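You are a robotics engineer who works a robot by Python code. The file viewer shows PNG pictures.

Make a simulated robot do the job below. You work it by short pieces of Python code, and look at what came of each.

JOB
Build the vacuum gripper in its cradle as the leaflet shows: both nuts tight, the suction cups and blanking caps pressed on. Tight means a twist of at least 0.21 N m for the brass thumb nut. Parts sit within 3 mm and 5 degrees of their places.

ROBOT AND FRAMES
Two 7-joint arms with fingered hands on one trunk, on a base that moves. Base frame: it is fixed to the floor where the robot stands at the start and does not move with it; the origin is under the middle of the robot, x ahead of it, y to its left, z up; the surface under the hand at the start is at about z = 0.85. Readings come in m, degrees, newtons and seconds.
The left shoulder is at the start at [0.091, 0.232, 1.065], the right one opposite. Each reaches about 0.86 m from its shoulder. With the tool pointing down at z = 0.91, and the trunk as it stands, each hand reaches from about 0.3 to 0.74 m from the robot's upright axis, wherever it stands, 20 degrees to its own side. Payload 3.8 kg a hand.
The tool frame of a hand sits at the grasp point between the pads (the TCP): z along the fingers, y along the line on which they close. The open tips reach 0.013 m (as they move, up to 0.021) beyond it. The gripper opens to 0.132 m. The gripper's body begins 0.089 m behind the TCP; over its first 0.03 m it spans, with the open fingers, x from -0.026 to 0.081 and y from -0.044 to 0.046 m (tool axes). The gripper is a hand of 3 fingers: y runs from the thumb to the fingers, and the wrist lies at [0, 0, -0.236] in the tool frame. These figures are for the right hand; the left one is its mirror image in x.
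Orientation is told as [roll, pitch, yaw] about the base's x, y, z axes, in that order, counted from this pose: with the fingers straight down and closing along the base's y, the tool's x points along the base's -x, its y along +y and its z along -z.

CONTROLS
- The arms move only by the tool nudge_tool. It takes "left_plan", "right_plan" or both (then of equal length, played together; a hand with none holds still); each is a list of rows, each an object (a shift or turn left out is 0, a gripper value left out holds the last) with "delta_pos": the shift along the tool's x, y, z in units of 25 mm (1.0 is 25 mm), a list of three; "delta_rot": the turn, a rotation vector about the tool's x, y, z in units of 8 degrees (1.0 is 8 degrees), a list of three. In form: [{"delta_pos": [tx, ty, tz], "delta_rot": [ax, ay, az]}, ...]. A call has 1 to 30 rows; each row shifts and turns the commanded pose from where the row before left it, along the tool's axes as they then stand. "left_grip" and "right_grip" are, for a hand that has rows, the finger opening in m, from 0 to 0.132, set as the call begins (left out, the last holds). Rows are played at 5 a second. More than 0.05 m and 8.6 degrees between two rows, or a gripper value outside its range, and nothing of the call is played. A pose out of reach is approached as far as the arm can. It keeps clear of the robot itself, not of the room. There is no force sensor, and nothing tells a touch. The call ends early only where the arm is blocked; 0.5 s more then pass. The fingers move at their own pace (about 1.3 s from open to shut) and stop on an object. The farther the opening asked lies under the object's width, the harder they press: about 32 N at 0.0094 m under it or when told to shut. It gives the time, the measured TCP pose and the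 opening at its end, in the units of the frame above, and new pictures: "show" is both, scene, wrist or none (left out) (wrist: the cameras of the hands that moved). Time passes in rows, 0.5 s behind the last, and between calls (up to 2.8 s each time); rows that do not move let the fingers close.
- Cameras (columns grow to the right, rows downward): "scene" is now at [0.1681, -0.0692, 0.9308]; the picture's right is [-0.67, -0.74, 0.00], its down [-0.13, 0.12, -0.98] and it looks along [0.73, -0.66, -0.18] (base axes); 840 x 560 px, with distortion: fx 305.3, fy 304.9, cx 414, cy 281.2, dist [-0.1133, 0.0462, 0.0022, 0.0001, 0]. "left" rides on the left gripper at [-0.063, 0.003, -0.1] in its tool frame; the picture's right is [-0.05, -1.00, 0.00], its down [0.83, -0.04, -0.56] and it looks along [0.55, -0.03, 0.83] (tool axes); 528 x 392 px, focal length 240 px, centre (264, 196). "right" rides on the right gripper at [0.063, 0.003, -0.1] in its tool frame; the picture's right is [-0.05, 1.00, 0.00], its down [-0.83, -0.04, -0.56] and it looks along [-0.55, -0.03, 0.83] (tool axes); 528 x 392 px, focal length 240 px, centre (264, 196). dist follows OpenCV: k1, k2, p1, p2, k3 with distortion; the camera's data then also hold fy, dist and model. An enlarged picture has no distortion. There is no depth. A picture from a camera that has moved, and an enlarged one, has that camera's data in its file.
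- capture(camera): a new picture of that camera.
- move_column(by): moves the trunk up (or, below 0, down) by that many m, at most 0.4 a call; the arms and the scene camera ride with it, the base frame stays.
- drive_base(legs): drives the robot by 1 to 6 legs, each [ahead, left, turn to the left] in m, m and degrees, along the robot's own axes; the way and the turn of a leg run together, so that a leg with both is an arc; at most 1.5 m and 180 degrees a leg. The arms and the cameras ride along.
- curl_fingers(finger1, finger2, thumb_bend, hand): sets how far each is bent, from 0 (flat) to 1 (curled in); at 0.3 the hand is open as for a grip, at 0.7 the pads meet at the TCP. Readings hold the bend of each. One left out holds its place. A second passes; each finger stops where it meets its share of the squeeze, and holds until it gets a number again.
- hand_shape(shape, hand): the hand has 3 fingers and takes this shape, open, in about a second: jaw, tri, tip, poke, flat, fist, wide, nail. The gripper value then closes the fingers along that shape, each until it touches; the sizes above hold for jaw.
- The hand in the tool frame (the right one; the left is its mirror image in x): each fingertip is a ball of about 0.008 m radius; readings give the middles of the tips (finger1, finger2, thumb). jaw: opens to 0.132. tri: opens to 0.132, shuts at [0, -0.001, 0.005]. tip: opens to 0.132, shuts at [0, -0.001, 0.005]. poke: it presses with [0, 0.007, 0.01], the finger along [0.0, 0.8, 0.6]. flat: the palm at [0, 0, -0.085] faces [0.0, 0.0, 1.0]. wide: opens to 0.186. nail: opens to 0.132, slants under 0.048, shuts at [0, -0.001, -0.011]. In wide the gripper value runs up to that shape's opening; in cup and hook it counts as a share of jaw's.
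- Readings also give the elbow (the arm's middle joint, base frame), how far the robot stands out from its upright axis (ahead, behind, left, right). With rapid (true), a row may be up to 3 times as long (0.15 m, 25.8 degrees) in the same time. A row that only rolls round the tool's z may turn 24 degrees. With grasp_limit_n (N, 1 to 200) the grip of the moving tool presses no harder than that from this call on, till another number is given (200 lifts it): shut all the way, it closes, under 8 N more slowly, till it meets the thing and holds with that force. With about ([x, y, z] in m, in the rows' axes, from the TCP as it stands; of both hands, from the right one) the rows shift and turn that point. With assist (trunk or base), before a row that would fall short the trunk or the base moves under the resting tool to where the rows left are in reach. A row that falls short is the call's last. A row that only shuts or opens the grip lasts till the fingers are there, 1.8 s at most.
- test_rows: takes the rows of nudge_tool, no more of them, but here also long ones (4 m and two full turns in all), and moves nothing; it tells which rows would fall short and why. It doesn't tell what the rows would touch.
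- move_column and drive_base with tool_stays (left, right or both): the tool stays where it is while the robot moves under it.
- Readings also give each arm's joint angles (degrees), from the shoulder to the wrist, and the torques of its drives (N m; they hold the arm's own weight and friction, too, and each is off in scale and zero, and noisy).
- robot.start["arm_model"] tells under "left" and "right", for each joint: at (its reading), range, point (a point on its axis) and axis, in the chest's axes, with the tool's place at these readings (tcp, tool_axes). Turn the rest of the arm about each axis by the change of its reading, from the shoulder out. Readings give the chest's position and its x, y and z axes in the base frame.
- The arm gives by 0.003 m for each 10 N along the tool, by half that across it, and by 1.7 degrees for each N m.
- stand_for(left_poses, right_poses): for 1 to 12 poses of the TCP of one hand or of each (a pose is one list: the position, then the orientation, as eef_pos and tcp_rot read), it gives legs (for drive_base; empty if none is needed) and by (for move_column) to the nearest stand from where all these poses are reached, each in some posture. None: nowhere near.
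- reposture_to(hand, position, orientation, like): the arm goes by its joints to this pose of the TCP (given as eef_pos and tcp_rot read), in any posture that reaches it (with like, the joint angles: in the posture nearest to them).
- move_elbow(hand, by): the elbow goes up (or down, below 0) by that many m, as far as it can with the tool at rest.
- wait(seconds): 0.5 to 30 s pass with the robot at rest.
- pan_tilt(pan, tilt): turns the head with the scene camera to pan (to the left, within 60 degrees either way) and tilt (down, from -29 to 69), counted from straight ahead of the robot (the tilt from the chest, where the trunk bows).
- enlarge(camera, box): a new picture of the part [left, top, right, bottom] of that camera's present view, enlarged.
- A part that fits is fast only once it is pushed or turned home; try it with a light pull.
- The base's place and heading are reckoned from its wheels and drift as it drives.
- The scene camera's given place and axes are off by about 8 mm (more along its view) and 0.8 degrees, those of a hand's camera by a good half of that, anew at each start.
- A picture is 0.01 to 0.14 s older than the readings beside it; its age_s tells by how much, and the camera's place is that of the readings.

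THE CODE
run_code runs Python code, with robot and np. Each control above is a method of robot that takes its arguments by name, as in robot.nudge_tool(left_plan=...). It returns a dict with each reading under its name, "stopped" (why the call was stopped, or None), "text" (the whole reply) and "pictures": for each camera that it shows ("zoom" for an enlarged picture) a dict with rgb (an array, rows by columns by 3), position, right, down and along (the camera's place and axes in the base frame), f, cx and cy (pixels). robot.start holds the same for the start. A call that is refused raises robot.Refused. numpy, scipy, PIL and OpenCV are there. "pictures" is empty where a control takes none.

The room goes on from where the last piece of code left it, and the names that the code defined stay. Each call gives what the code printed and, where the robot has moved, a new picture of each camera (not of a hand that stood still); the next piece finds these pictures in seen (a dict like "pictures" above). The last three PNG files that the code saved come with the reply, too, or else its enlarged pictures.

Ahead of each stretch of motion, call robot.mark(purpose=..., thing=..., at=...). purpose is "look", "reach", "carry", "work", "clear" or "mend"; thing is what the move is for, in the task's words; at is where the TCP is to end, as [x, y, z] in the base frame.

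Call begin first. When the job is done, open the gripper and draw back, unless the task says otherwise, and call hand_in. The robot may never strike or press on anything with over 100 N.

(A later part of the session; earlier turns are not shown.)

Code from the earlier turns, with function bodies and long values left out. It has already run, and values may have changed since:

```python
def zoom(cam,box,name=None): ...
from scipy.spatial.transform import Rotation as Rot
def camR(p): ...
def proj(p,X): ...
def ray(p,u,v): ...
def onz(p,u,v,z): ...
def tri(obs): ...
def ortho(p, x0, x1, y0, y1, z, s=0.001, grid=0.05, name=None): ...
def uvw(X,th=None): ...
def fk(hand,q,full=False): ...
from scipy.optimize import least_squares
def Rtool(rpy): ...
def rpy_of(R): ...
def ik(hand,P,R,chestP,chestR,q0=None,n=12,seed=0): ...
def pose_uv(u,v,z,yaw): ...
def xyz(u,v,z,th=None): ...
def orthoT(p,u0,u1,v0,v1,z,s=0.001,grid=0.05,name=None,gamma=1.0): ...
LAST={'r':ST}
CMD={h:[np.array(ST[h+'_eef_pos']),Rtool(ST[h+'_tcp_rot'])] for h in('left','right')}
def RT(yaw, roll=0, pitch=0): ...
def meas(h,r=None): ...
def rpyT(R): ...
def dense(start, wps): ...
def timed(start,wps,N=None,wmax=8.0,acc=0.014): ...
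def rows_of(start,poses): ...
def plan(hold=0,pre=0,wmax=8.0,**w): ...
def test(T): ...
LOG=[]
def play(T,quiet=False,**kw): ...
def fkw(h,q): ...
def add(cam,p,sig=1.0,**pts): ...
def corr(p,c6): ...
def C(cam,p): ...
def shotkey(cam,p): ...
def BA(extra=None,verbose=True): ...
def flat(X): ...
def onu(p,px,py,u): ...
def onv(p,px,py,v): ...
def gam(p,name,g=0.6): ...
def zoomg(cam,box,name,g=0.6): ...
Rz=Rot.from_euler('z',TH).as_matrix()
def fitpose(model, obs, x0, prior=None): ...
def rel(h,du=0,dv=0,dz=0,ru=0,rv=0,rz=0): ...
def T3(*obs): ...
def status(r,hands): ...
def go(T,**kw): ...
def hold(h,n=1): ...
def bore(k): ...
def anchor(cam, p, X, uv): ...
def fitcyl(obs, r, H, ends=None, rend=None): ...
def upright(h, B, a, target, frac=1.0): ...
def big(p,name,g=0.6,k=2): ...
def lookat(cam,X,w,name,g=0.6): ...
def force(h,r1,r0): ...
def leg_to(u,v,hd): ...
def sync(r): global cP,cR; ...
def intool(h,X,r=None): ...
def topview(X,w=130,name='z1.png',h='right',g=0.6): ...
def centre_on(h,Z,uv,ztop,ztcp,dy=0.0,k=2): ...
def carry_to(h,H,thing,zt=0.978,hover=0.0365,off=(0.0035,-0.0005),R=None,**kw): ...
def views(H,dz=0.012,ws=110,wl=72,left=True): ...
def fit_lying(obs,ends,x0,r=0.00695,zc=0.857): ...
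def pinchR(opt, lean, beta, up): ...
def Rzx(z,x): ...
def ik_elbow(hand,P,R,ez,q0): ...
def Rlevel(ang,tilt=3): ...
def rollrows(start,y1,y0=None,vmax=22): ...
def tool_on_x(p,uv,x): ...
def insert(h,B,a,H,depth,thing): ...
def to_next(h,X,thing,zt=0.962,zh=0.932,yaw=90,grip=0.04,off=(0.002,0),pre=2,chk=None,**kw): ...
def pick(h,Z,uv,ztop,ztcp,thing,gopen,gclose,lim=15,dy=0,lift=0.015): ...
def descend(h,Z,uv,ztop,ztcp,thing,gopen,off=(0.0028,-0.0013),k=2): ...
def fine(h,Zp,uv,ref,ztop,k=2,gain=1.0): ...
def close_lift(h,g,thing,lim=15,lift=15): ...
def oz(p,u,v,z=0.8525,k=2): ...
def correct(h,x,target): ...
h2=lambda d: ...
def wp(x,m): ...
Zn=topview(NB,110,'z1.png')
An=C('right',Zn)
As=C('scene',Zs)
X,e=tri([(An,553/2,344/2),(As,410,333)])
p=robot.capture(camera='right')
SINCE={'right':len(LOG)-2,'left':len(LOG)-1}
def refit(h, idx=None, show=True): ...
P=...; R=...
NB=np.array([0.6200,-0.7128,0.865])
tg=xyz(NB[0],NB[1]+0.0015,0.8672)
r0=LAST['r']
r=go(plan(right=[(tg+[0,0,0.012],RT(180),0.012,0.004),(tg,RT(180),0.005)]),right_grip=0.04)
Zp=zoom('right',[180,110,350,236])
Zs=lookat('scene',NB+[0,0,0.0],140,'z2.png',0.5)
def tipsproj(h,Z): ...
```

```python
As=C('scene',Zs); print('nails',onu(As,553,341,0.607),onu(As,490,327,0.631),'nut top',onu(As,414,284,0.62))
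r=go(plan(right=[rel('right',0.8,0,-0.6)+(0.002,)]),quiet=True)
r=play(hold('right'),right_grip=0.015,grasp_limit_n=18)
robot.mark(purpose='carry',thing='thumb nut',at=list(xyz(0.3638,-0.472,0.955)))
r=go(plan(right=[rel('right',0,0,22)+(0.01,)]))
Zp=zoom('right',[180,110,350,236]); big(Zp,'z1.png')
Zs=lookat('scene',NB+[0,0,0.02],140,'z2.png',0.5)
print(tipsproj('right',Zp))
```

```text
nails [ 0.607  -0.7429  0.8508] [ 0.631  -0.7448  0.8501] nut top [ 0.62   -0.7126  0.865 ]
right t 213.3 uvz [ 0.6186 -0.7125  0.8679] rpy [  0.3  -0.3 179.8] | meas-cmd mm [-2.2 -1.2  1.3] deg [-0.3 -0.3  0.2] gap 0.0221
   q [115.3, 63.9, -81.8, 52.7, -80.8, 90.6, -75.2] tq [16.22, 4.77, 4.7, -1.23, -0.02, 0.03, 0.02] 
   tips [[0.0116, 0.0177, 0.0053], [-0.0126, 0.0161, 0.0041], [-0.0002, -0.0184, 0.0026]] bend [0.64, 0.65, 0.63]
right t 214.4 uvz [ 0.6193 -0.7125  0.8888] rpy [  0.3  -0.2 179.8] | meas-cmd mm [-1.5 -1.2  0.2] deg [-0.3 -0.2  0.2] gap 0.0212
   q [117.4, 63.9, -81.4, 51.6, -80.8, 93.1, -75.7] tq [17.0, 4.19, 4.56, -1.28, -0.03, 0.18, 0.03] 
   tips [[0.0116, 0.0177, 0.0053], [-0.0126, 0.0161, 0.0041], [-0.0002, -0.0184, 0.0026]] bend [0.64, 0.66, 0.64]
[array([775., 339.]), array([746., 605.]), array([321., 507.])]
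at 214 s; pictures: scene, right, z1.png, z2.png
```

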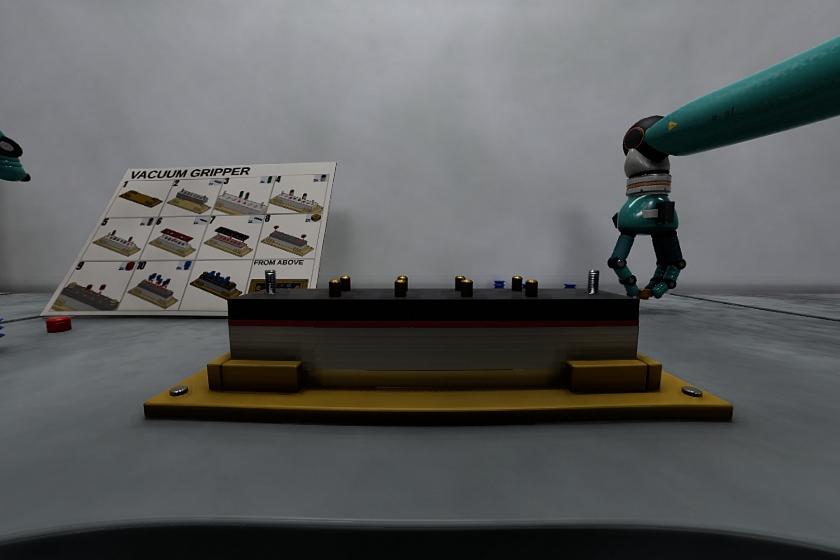

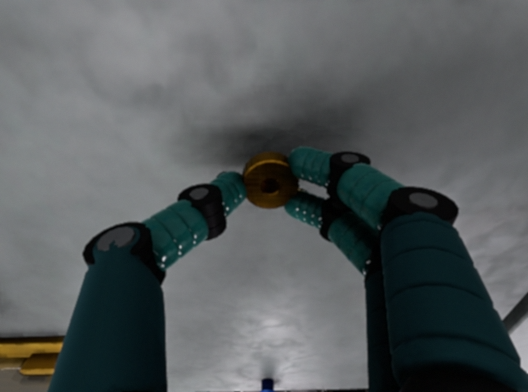

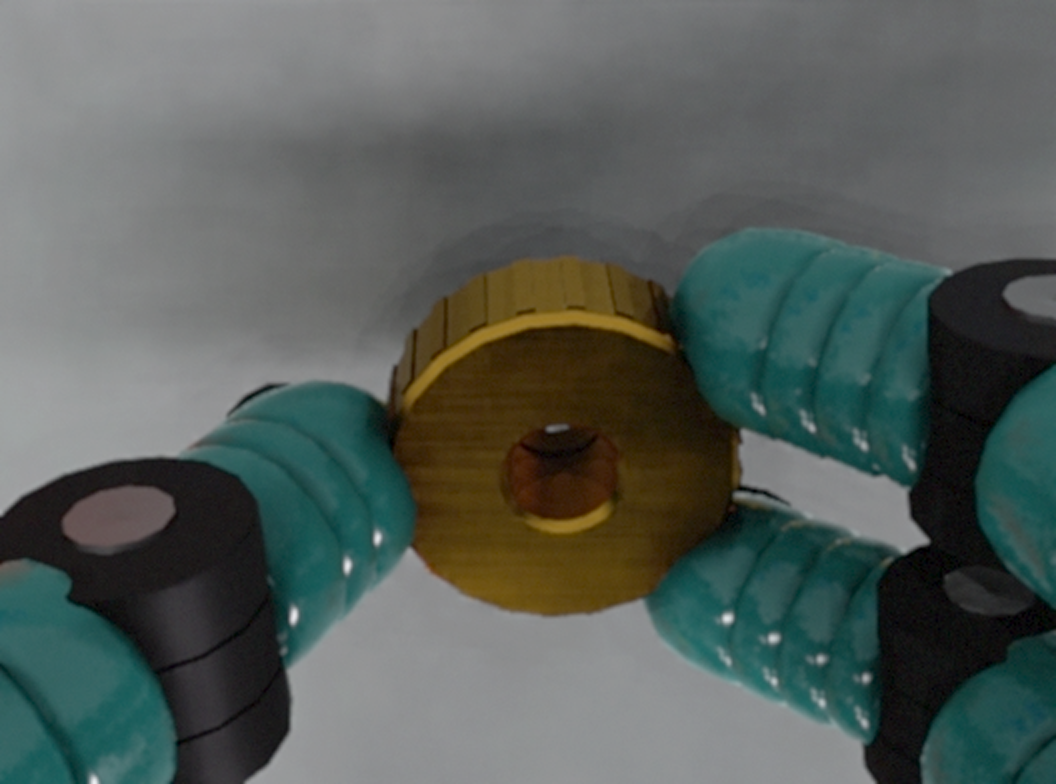

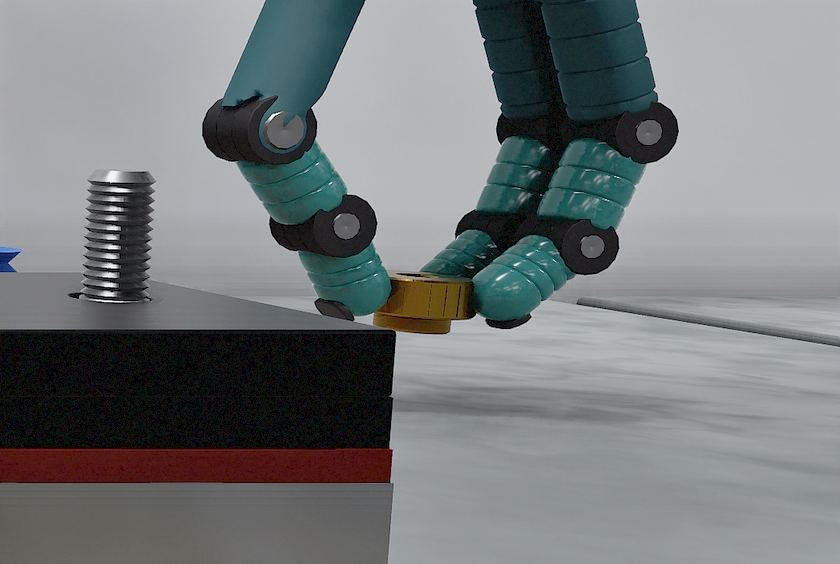

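```python
refit('right',idx=[len(LOG)-i for i in (6,5,4,1)])
P,R=meas('right'); An=C('right',Zp); As=C('scene',Zs)
X,e=tri([(An,561/2,477/2),(As,414,275)]); print(uvw(X),e,'tool',(R.T@(X-P)*1000).round(1))
nt=R.T@(X-P)
SR=np.array([0.3638,-0.472,0.9334]); SL=np.array([0.3638,-0.2356,0.9337])
tg=xyz(*SR)+[0,0,0.015+0.0035]-RT(270)@nt
print(uvw(tg))
Pc=uvw(CMD['right'][0]); Pu=uvw(tg)
robot.mark(purpose='carry',thing='thumb nut',at=list(tg))
T=plan(right=[(xyz(Pc[0]-0.06,Pc[1]+0.055,0.955),RT(205),0.035,0.05),(xyz(Pu[0],Pu[1],0.975),RT(270),0.04,0.018),(tg,RT(270),0.01)])
print(len(T['right']),[uvw(t[0]).round(3).tolist() for t in T['right']])
r=go(T)
Zs=lookat('scene',SR+[0,0,0.006],140,'z1.png',0.45)
Zp=zoom('right',[180,90,350,216]); big(Zp,'z2.png',0.45)
Zl=lookat('left',SR+[0,0,0.008],88,'z3.png',0.45)
```

```text
refit right [-1.2 -0.8  0.2] [-0.15  0.16 -0.14] rms 1.02
[ 0.6217 -0.7136  0.8876] [array([0.9, 0.7]), array([-0.8,  0.2])] tool [2.4 1.1 1.2]
[ 0.3627 -0.4744  0.9531]
16 [[0.617, -0.71, 0.892], [0.609, -0.702, 0.901], [0.595, -0.689, 0.916], [0.576, -0.672, 0.935], [0.556, -0.654, 0.949], [0.534, -0.633, 0.957], [0.511, -0.612, 0.96], [0.488, -0.59, 0.962], [0.464, -0.569, 0.965], [0.441, -0.547, 0.967], [0.417, -0.525, 0.969], [0.394, -0.504, 0.972], [0.376, -0.486, 0.974], [0.364, -0.476, 0.97], [0.363, -0.474, 0.959], [0.363, -0.474, 0.953]]
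right t 218.0 uvz [ 0.3627 -0.4747  0.9536] rpy [ -0.1  -0.2 -90.3] | meas-cmd mm [-0.  -0.2  0.5] deg [ 0.1 -0.2  0.3] gap 0.0212
   q [128.2, 68.7, -71.1, 122.0, -67.6, 94.0, -96.0] tq [11.86, 2.76, 5.39, -1.96, -0.08, 0.0, 0.09] 
   tips [[0.0116, 0.0177, 0.0053], [-0.0126, 0.0161, 0.0041], [-0.0002, -0.0184, 0.0026]] bend [0.64, 0.66, 0.64]
at 218 s; pictures: scene, right, z1.png, z2.png, z3.png
```

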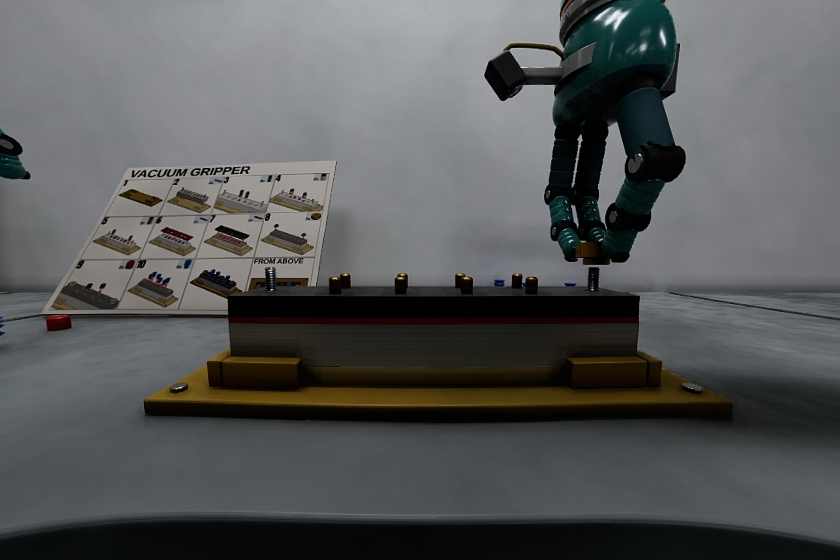

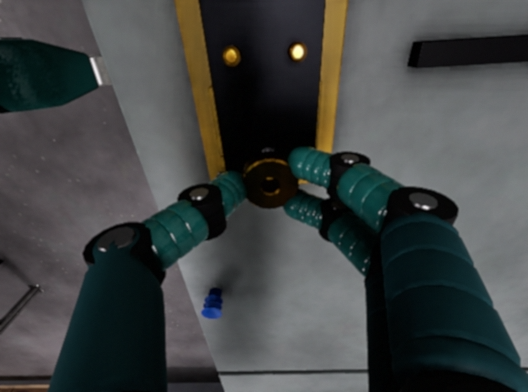

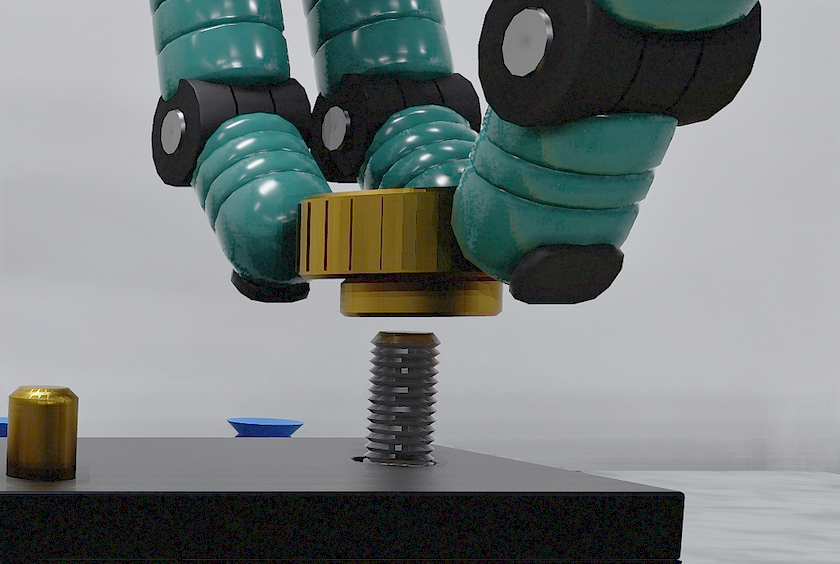

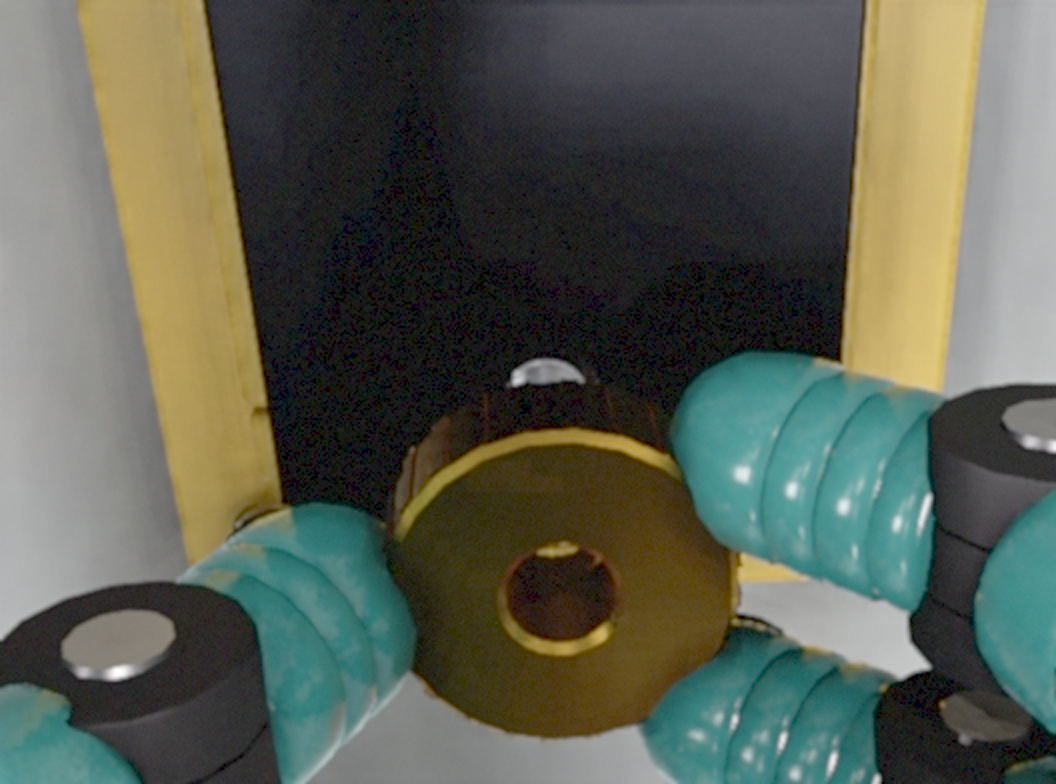

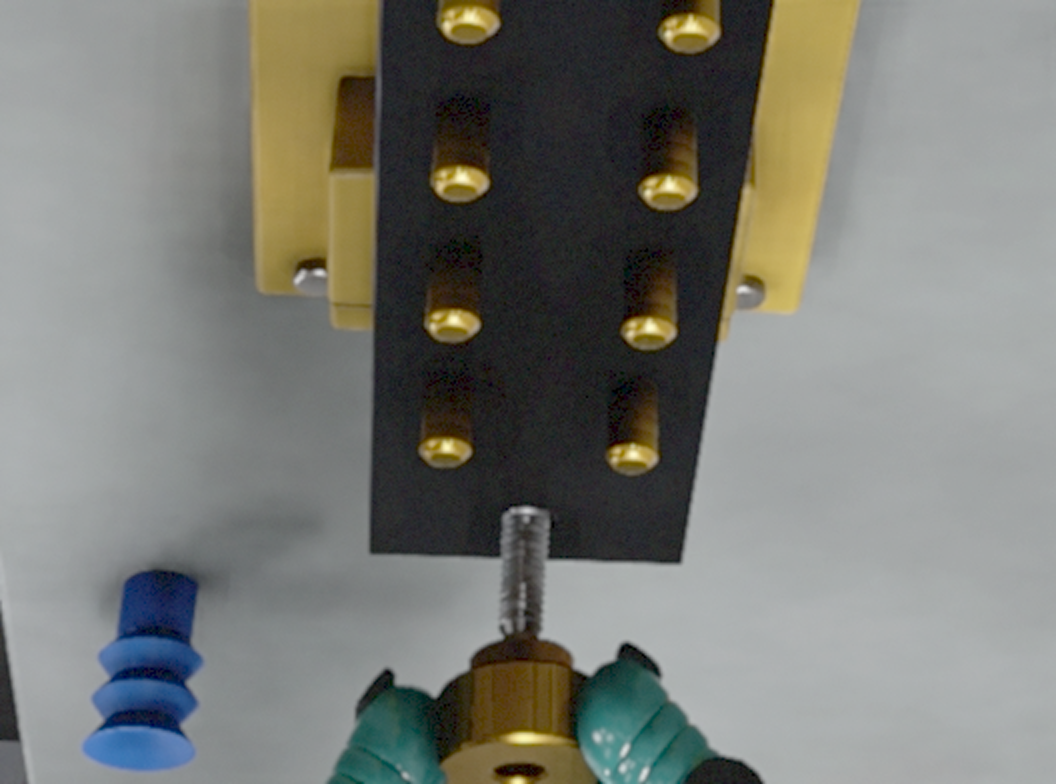

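```python
r0=LAST['r']; rfree=r0
a=rel('right',-0.4,1.6,-0.5); b=rel('right',-0.4,1.6,-6.5)
robot.mark(purpose='work',thing='thumb nut',at=list(b[0]))
r=go(plan(right=[a+(0.0012,0.0003),b+(0.0014,)]))
print(force('right',r,r0))
def nutviews(S,h='right',other='left'):
    Zs=lookat('scene',S+[0,0,0.003],140,'z1.png',0.45)
    Zp=zoom(h,[180,90,350,216]); big(Zp,'z2.png',0.45)
    Zl=lookat(other,S+[0,0,0.0],88,'z3.png',0.45) if other else None
    return Zs,Zp,Zl
Zs,Zp,Zl=nutviews(SR)
```

```text
right t 219.4 uvz [ 0.3625 -0.4731  0.9464] rpy [ -0.1  -0.1 -90.3] | meas-cmd mm [ 0.1 -0.3 -0.2] deg [ 0.1 -0.1  0.3] gap 0.0213
   q [127.4, 68.5, -71.3, 122.4, -68.4, 93.3, -95.7] tq [11.88, 3.11, 5.18, -2.19, -0.33, 0.33, 0.03] 
   tips [[0.0116, 0.0177, 0.0053], [-0.0126, 0.0161, 0.0041], [-0.0002, -0.0184, 0.0026]] bend [0.64, 0.66, 0.64]
[ 0.9 -1.4  0.1]
at 219 s; pictures: scene, right, z1.png, z2.png, z3.png
```

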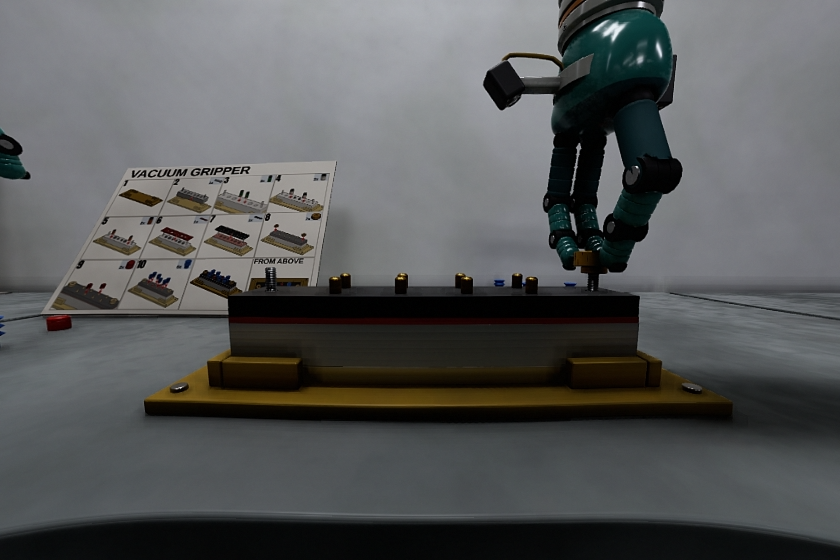

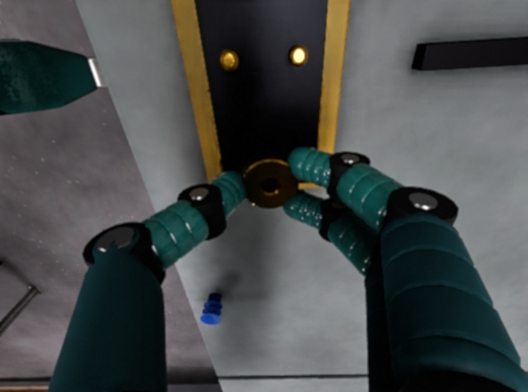

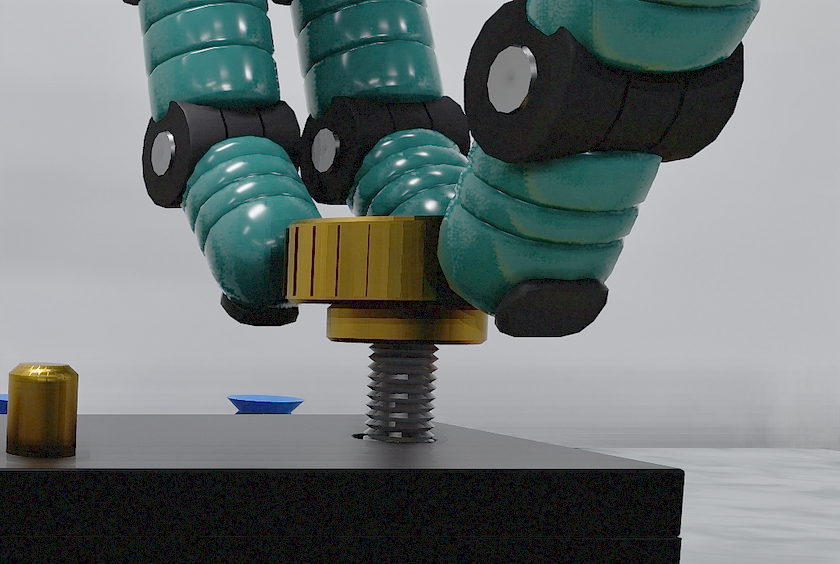

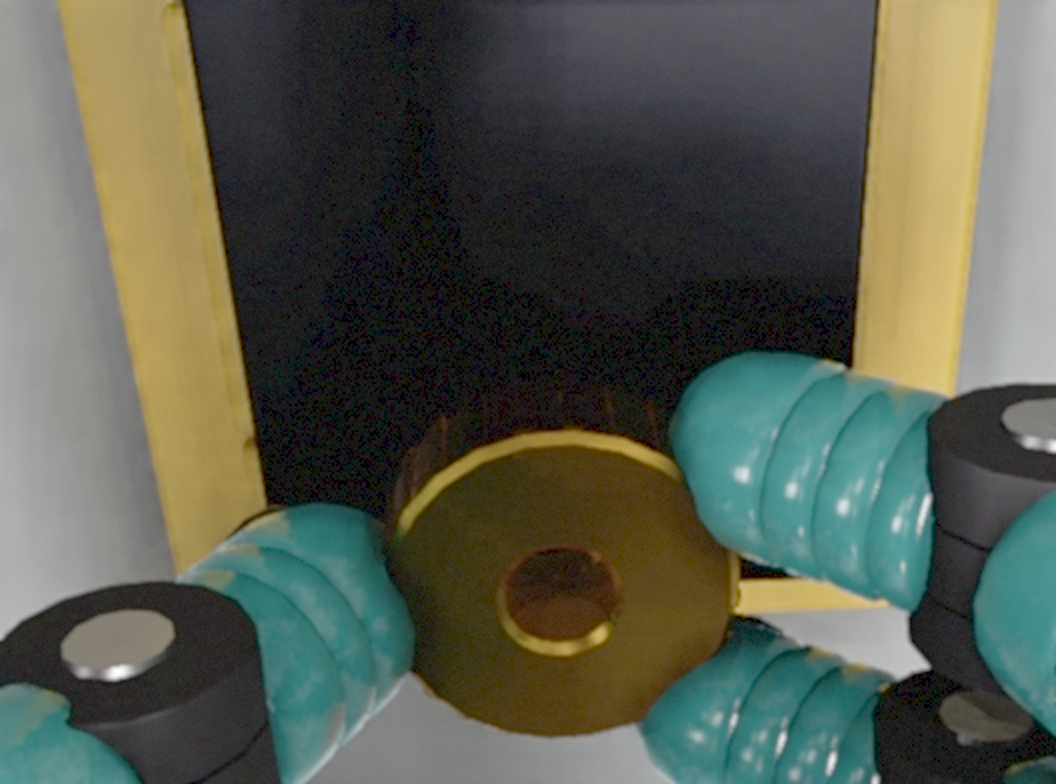

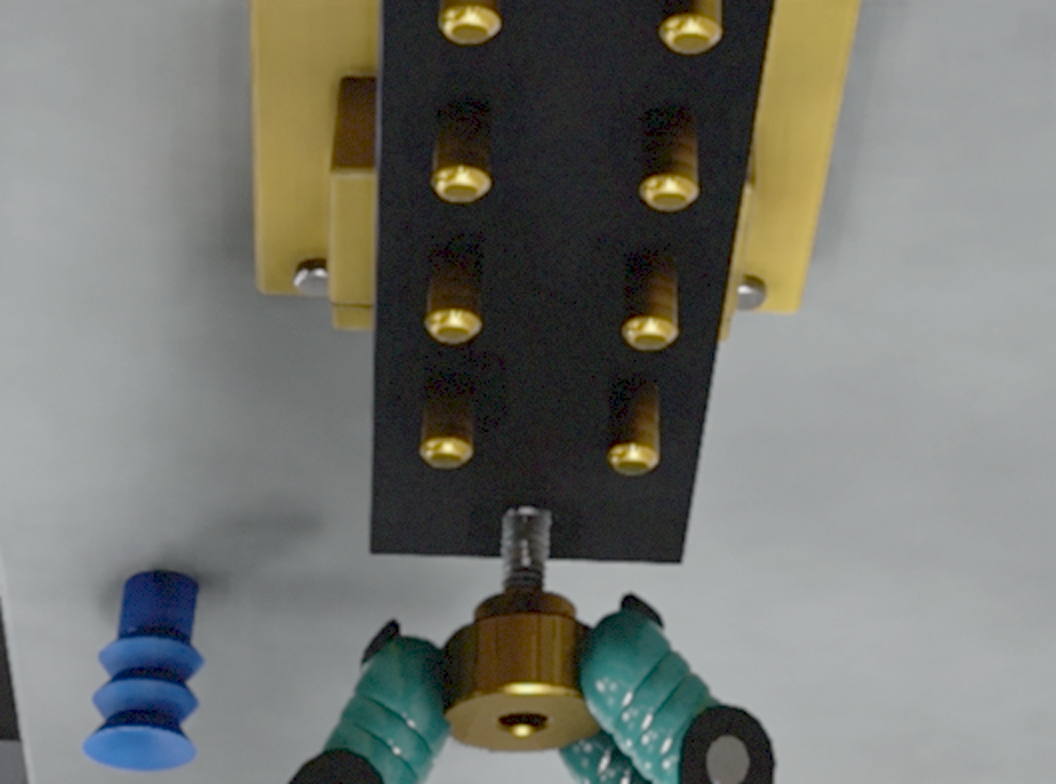

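```python
b=rel('right',0,0,-5.5)
r=go(plan(right=[b+(0.0016,)]))
print(force('right',r,rfree))
Zs,Zp,Zl=nutviews(SR)
```

```text
right t 220.5 uvz [ 0.3625 -0.4729  0.9429] rpy [ -0.1  -0.1 -90.3] | meas-cmd mm [ 0.2 -0.1  1.8] deg [ 0.1 -0.1  0.3] gap 0.0213
   q [126.9, 68.3, -71.6, 122.6, -69.0, 93.0, -95.6] tq [11.86, 2.52, 5.08, -2.81, -0.74, 0.08, 0.04] 
   tips [[0.0116, 0.0177, 0.0053], [-0.0115, 0.0149, 0.0037], [-0.0002, -0.0184, 0.0026]] bend [0.64, 0.66, 0.64]
[ 2.8 -0.4 -1. ]
at 221 s; pictures: scene, right, z1.png, z2.png, z3.png
```

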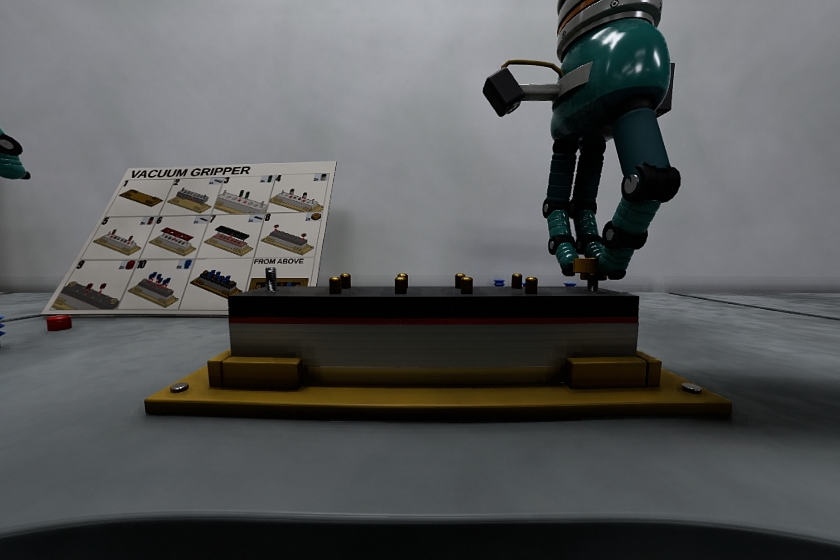

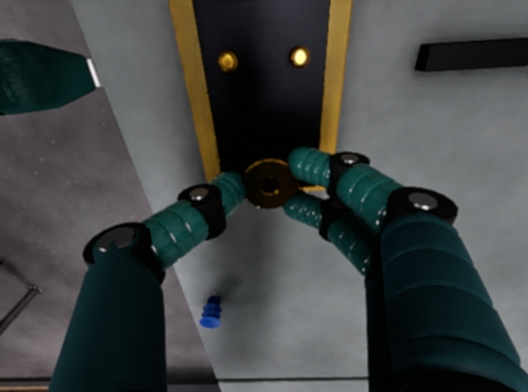

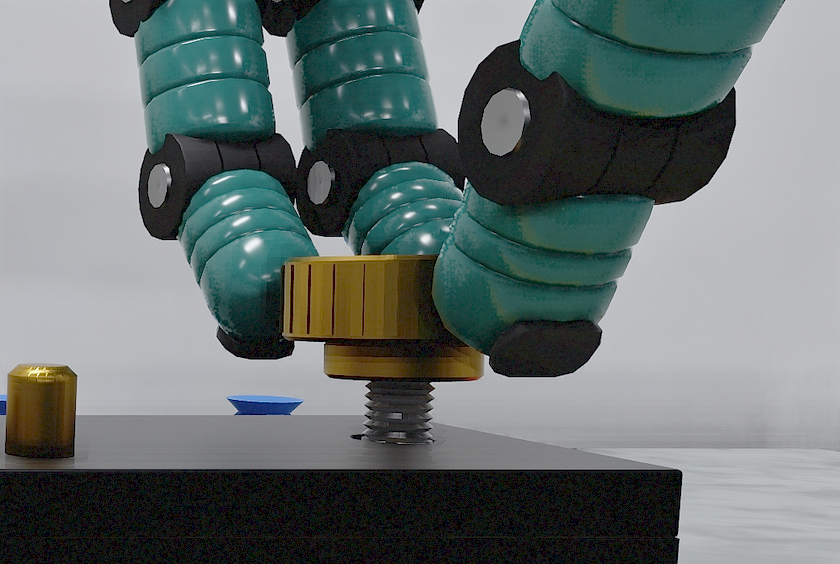

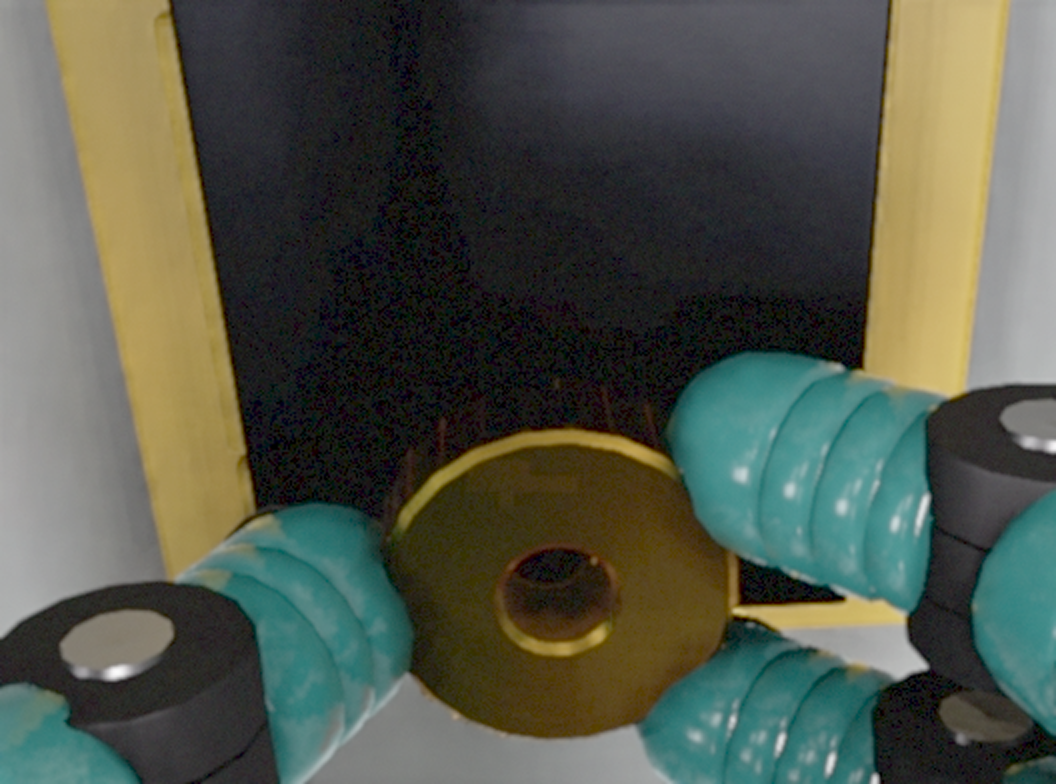

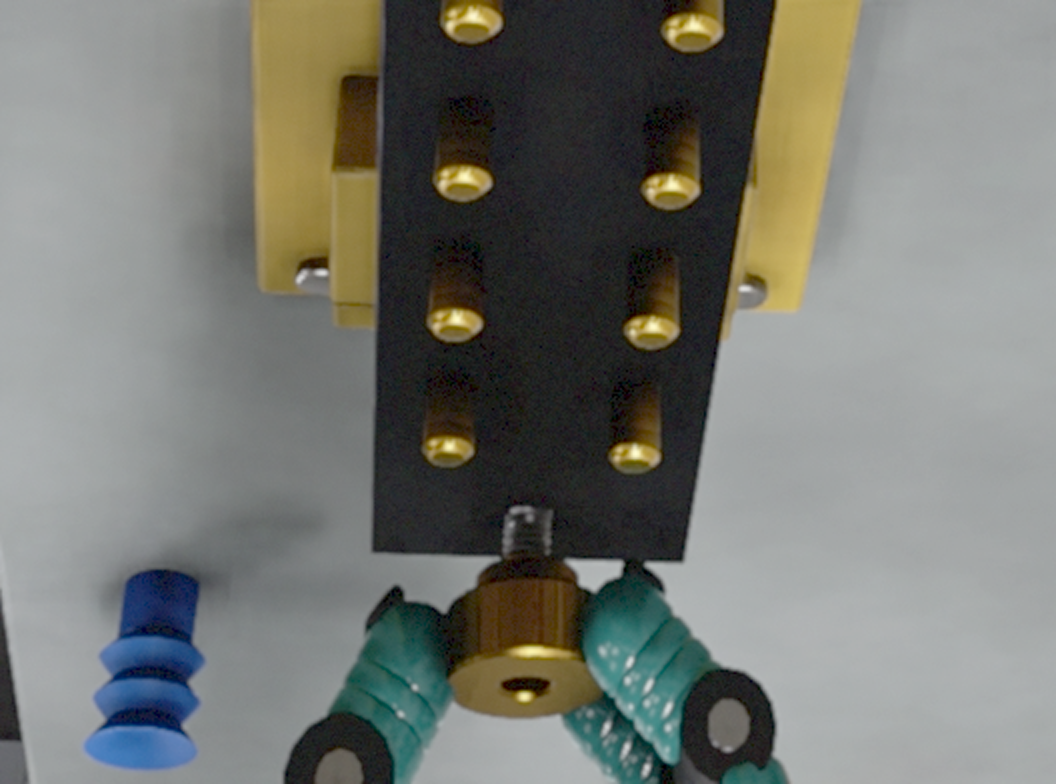

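```python
def screwrows(h,deg,off,pitch=0.0,vmax=20,shift=(0,0,0),start=None,ease=True):
    # clockwise (from above) by deg about the tool point off; sinking by pitch per turn
    P,R=start or CMD[h]; A=P+R@np.array([off[0],off[1],0])
    for N in range(1,40):
        k=np.arange(1,N+1)/N; ss=(1-np.cos(np.pi*k))/2*0.4+0.6*k if ease else k
        if (np.diff(np.r_[0,ss])*abs(deg)).max()<=vmax: break
    out=[]
    for s in ss:
        Q=Rot.from_euler('z',-deg*s,degrees=True).as_matrix()
        out.append((A+Q@(P-A)+[0,0,-pitch*deg*s/360]+Rz@np.array(shift)*1e-3*min(1,3*s),Q@R))
    return out
T={'right':screwrows('right',130,(-0.0002,0.0012),0.002,vmax=16,shift=(-0.5,0,0))}
try:
    print(robot.test_rows(right_plan=rows_of(CMD['right'],T['right']))['text'][:300]); rapid=False
except robot.Refused as e:
    print('refused',e); rapid=True
print(len(T['right']))
```

```text
every row is in reach
right fingertips at the last pose, as now bent (base frame): [[0.173, -0.587, 0.935], [0.164, -0.565, 0.936], [0.199, -0.559, 0.937]]
10
at 221 s; pictures: scene
```

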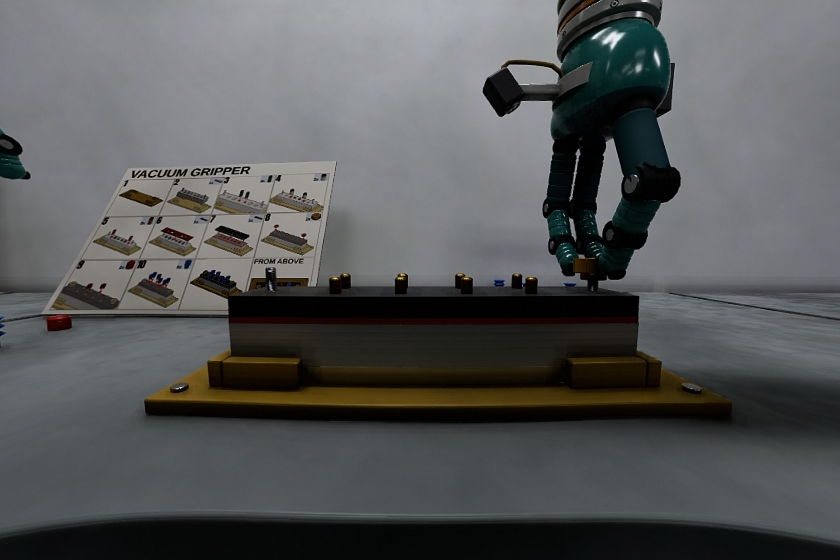

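```python
robot.mark(purpose='work',thing='thumb nut',at=list(T['right'][-1][0]))
try:
    r=play(T)
except robot.Refused as e:
    print('refused',e); r=play(T,rapid=True)
print(force('right',r,rfree))
Zs,Zp,Zl=nutviews(SR)
```

```text
right t 223.0 uvz [ 0.3622 -0.4705  0.9403] rpy [ -0.1   0.  140.2] | meas-cmd mm [-1.7  1.8 -0.1] deg [ 0.1 -0.  -0.2] gap 0.0212
   q [138.3, 69.7, -85.7, 122.9, -66.0, 84.9, 31.2] tq [10.94, 4.26, 3.98, -3.42, -0.91, 1.79, 0.09] 
   tips [[0.0116, 0.0166, 0.0052], [-0.0115, 0.0149, 0.0037], [0.0011, -0.0184, 0.0029]] bend [0.64, 0.66, 0.63]
[ 2.9 -7.8  0.4]
at 223 s; pictures: scene, right, z1.png, z2.png, z3.png
```

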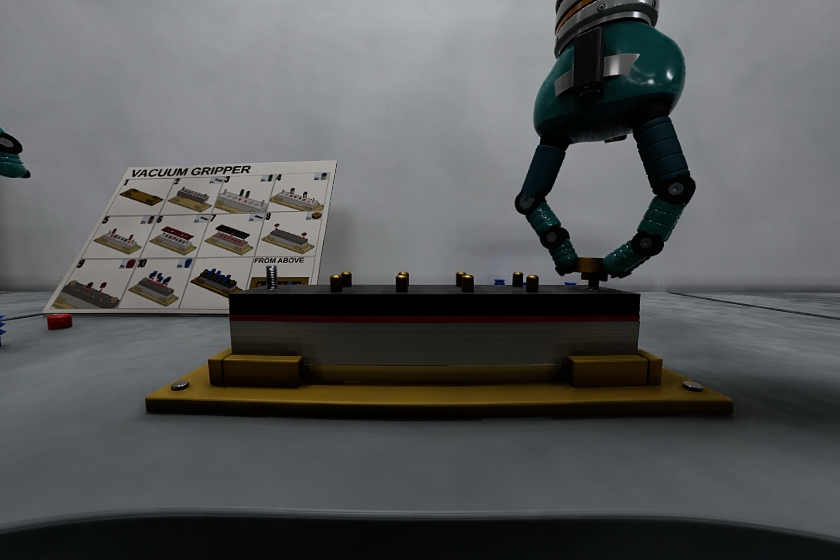

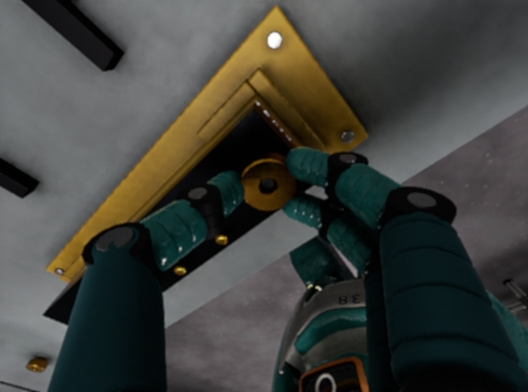

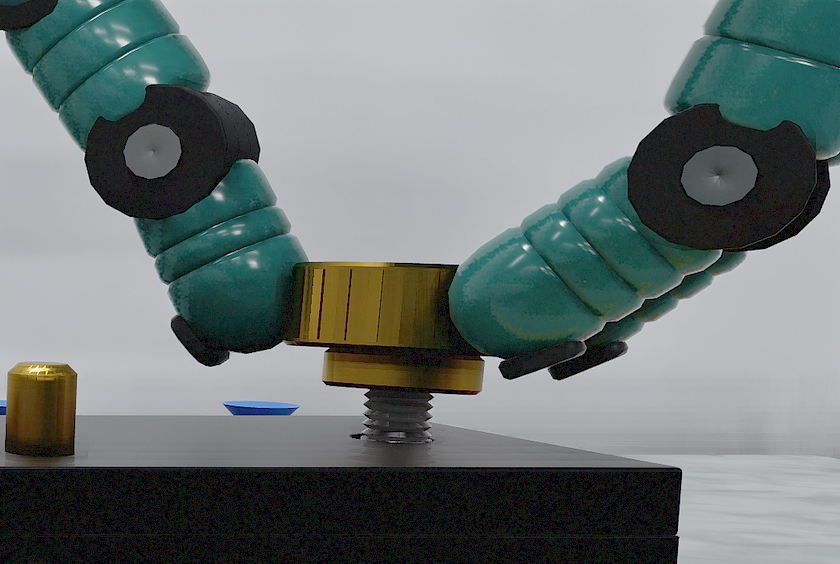

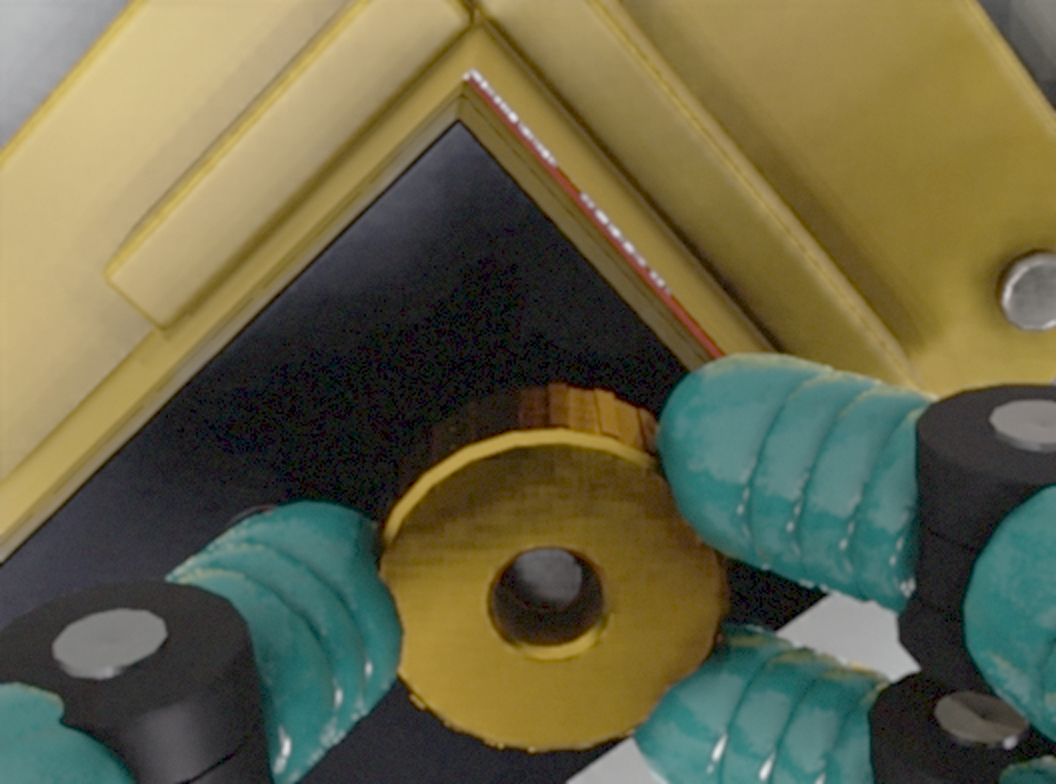

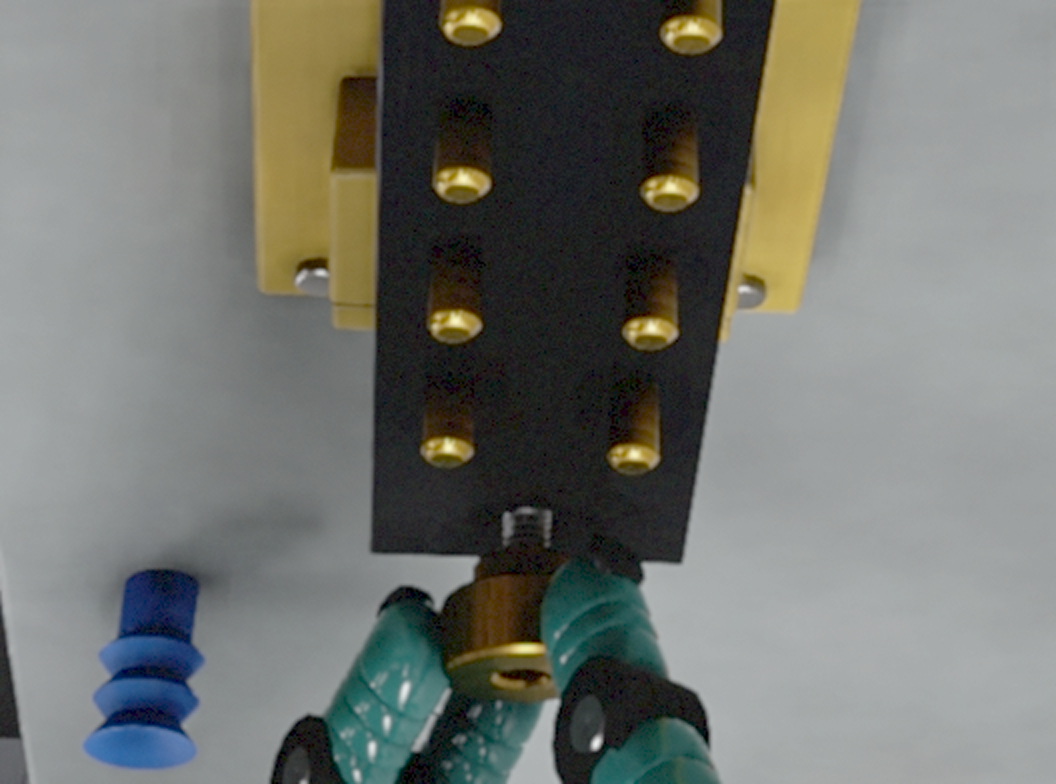

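```python
r1=LAST['r']
a=rel('right',-0.7,1.8,0); b=rel('right',-0.7,1.8,-3.5)
r=go(plan(right=[a+(0.0012,0.0003),b+(0.0014,)]))
print(force('right',r,rfree),force('right',r,r1))
Zs,Zp,Zl=nutviews(SR)
```

```text
right t 224.2 uvz [ 0.3623 -0.4693  0.9392] rpy [ -0.1  -0.2 139.9] | meas-cmd mm [-0.9  1.2  2.3] deg [ 0.1 -0.2  0.1] gap 0.0212
   q [138.7, 69.4, -86.9, 122.9, -66.1, 84.0, 31.3] tq [10.18, 2.59, 3.8, -2.58, -1.12, 0.76, 0.09] 
   tips [[0.0116, 0.0166, 0.0052], [-0.0115, 0.0149, 0.0037], [0.0011, -0.0184, 0.0029]] bend [0.64, 0.66, 0.64]
[ 3.8 -3.5 -4.4] [ 1.   4.3 -4.9]
at 224 s; pictures: scene, z1.png, z2.png, z3.png
```

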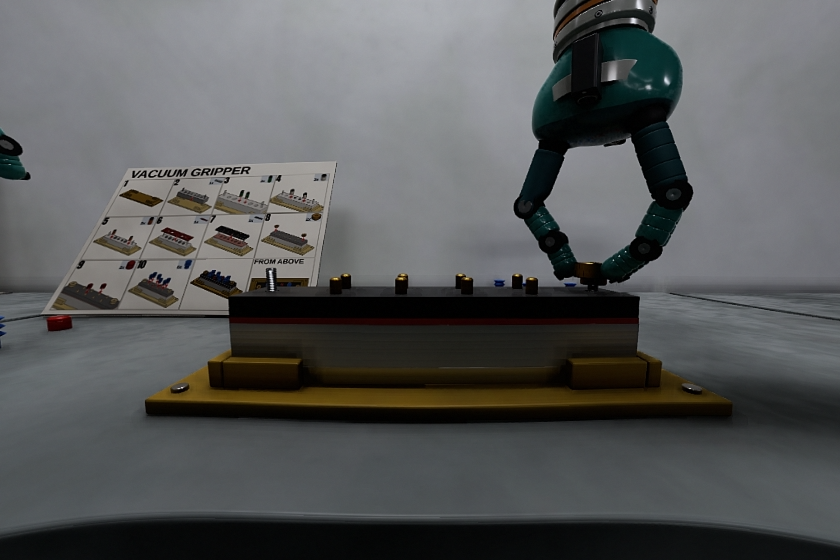

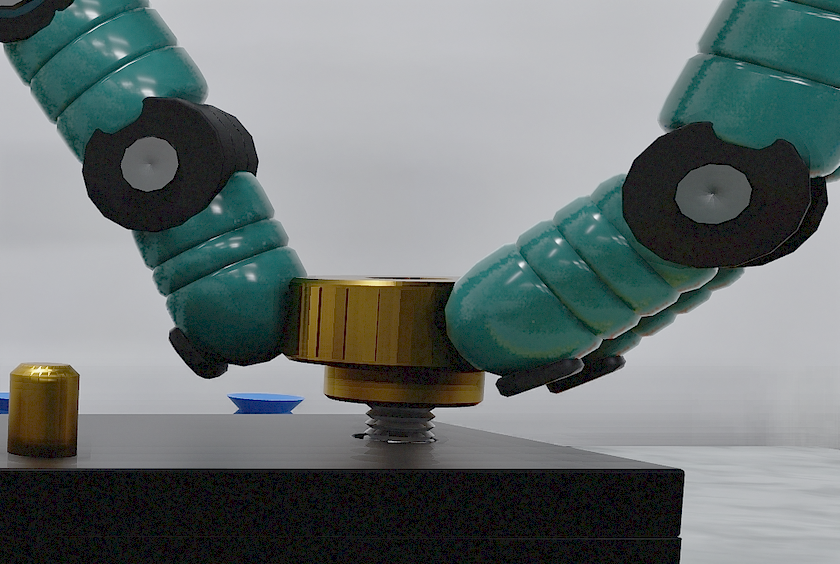

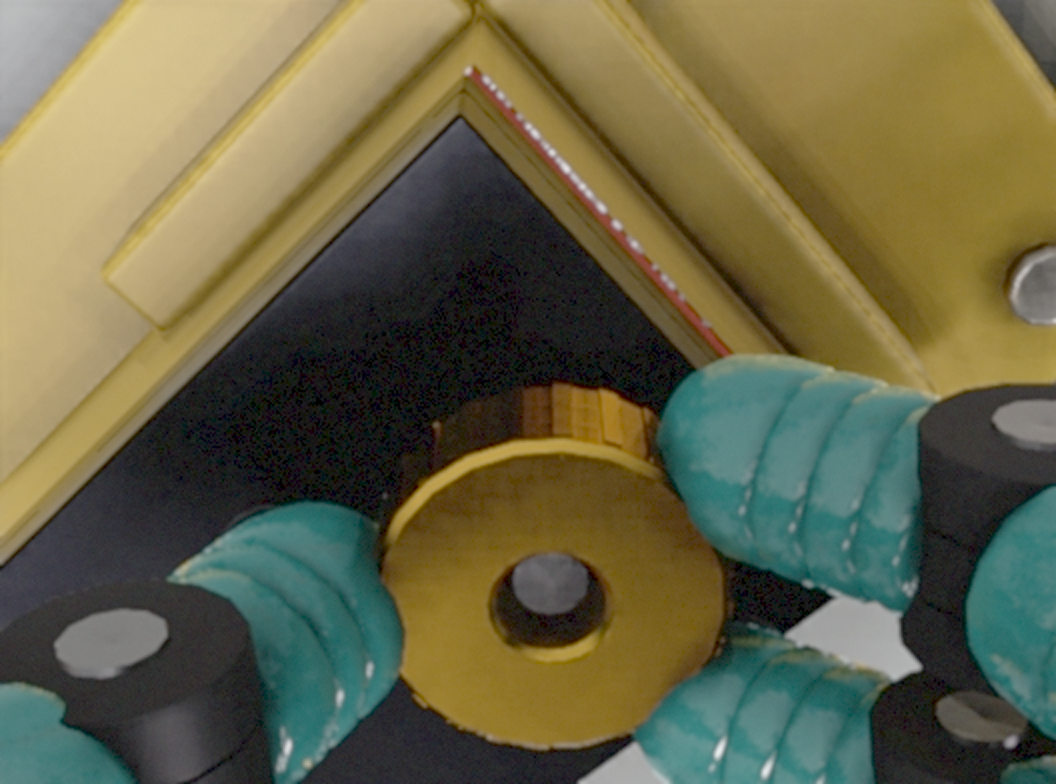

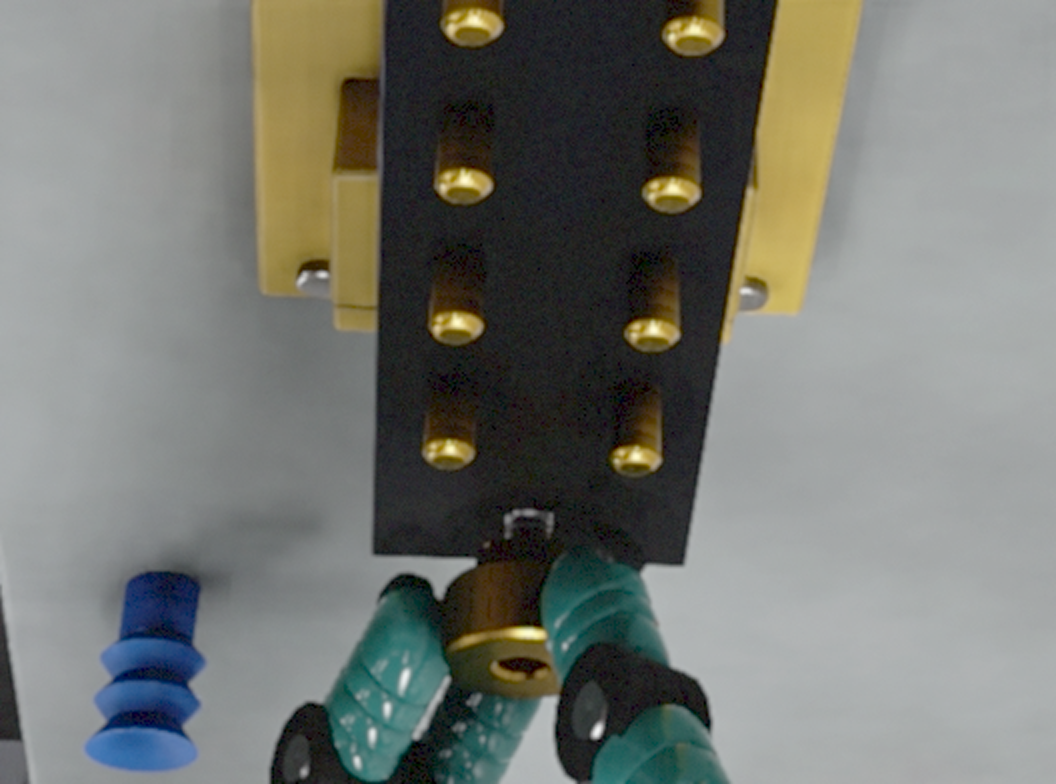

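```python
r1=LAST['r']
T={'right':screwrows('right',134,(0.0009,0.0011),0.0,vmax=18,shift=(-0.8,0.7,0))}
r=go(T)
print(force('right',r,rfree),force('right',r,r1))
Zs,Zp,Zl=nutviews(SR)
```

```text
right t 226.7 uvz [ 0.3655 -0.4713  0.9381] rpy [ 0.1 -0.1  5.7] | meas-cmd mm [2.1 0.9 1.2] deg [-0.1 -0.1  0.3] gap 0.0213
   q [152.4, 69.0, -103.8, 122.7, -61.7, 75.7, 160.7] tq [10.28, 0.15, 3.68, -1.71, 0.57, 0.52, 0.07] 
   tips [[0.0112, 0.0183, 0.0048], [-0.0115, 0.0149, 0.0037], [0.0006, -0.0182, 0.004]] bend [0.64, 0.66, 0.64]
[-2.4 -1.2 -4. ] [-6.   2.7 -0.3]
at 227 s; pictures: scene, right, z1.png, z2.png, z3.png
```

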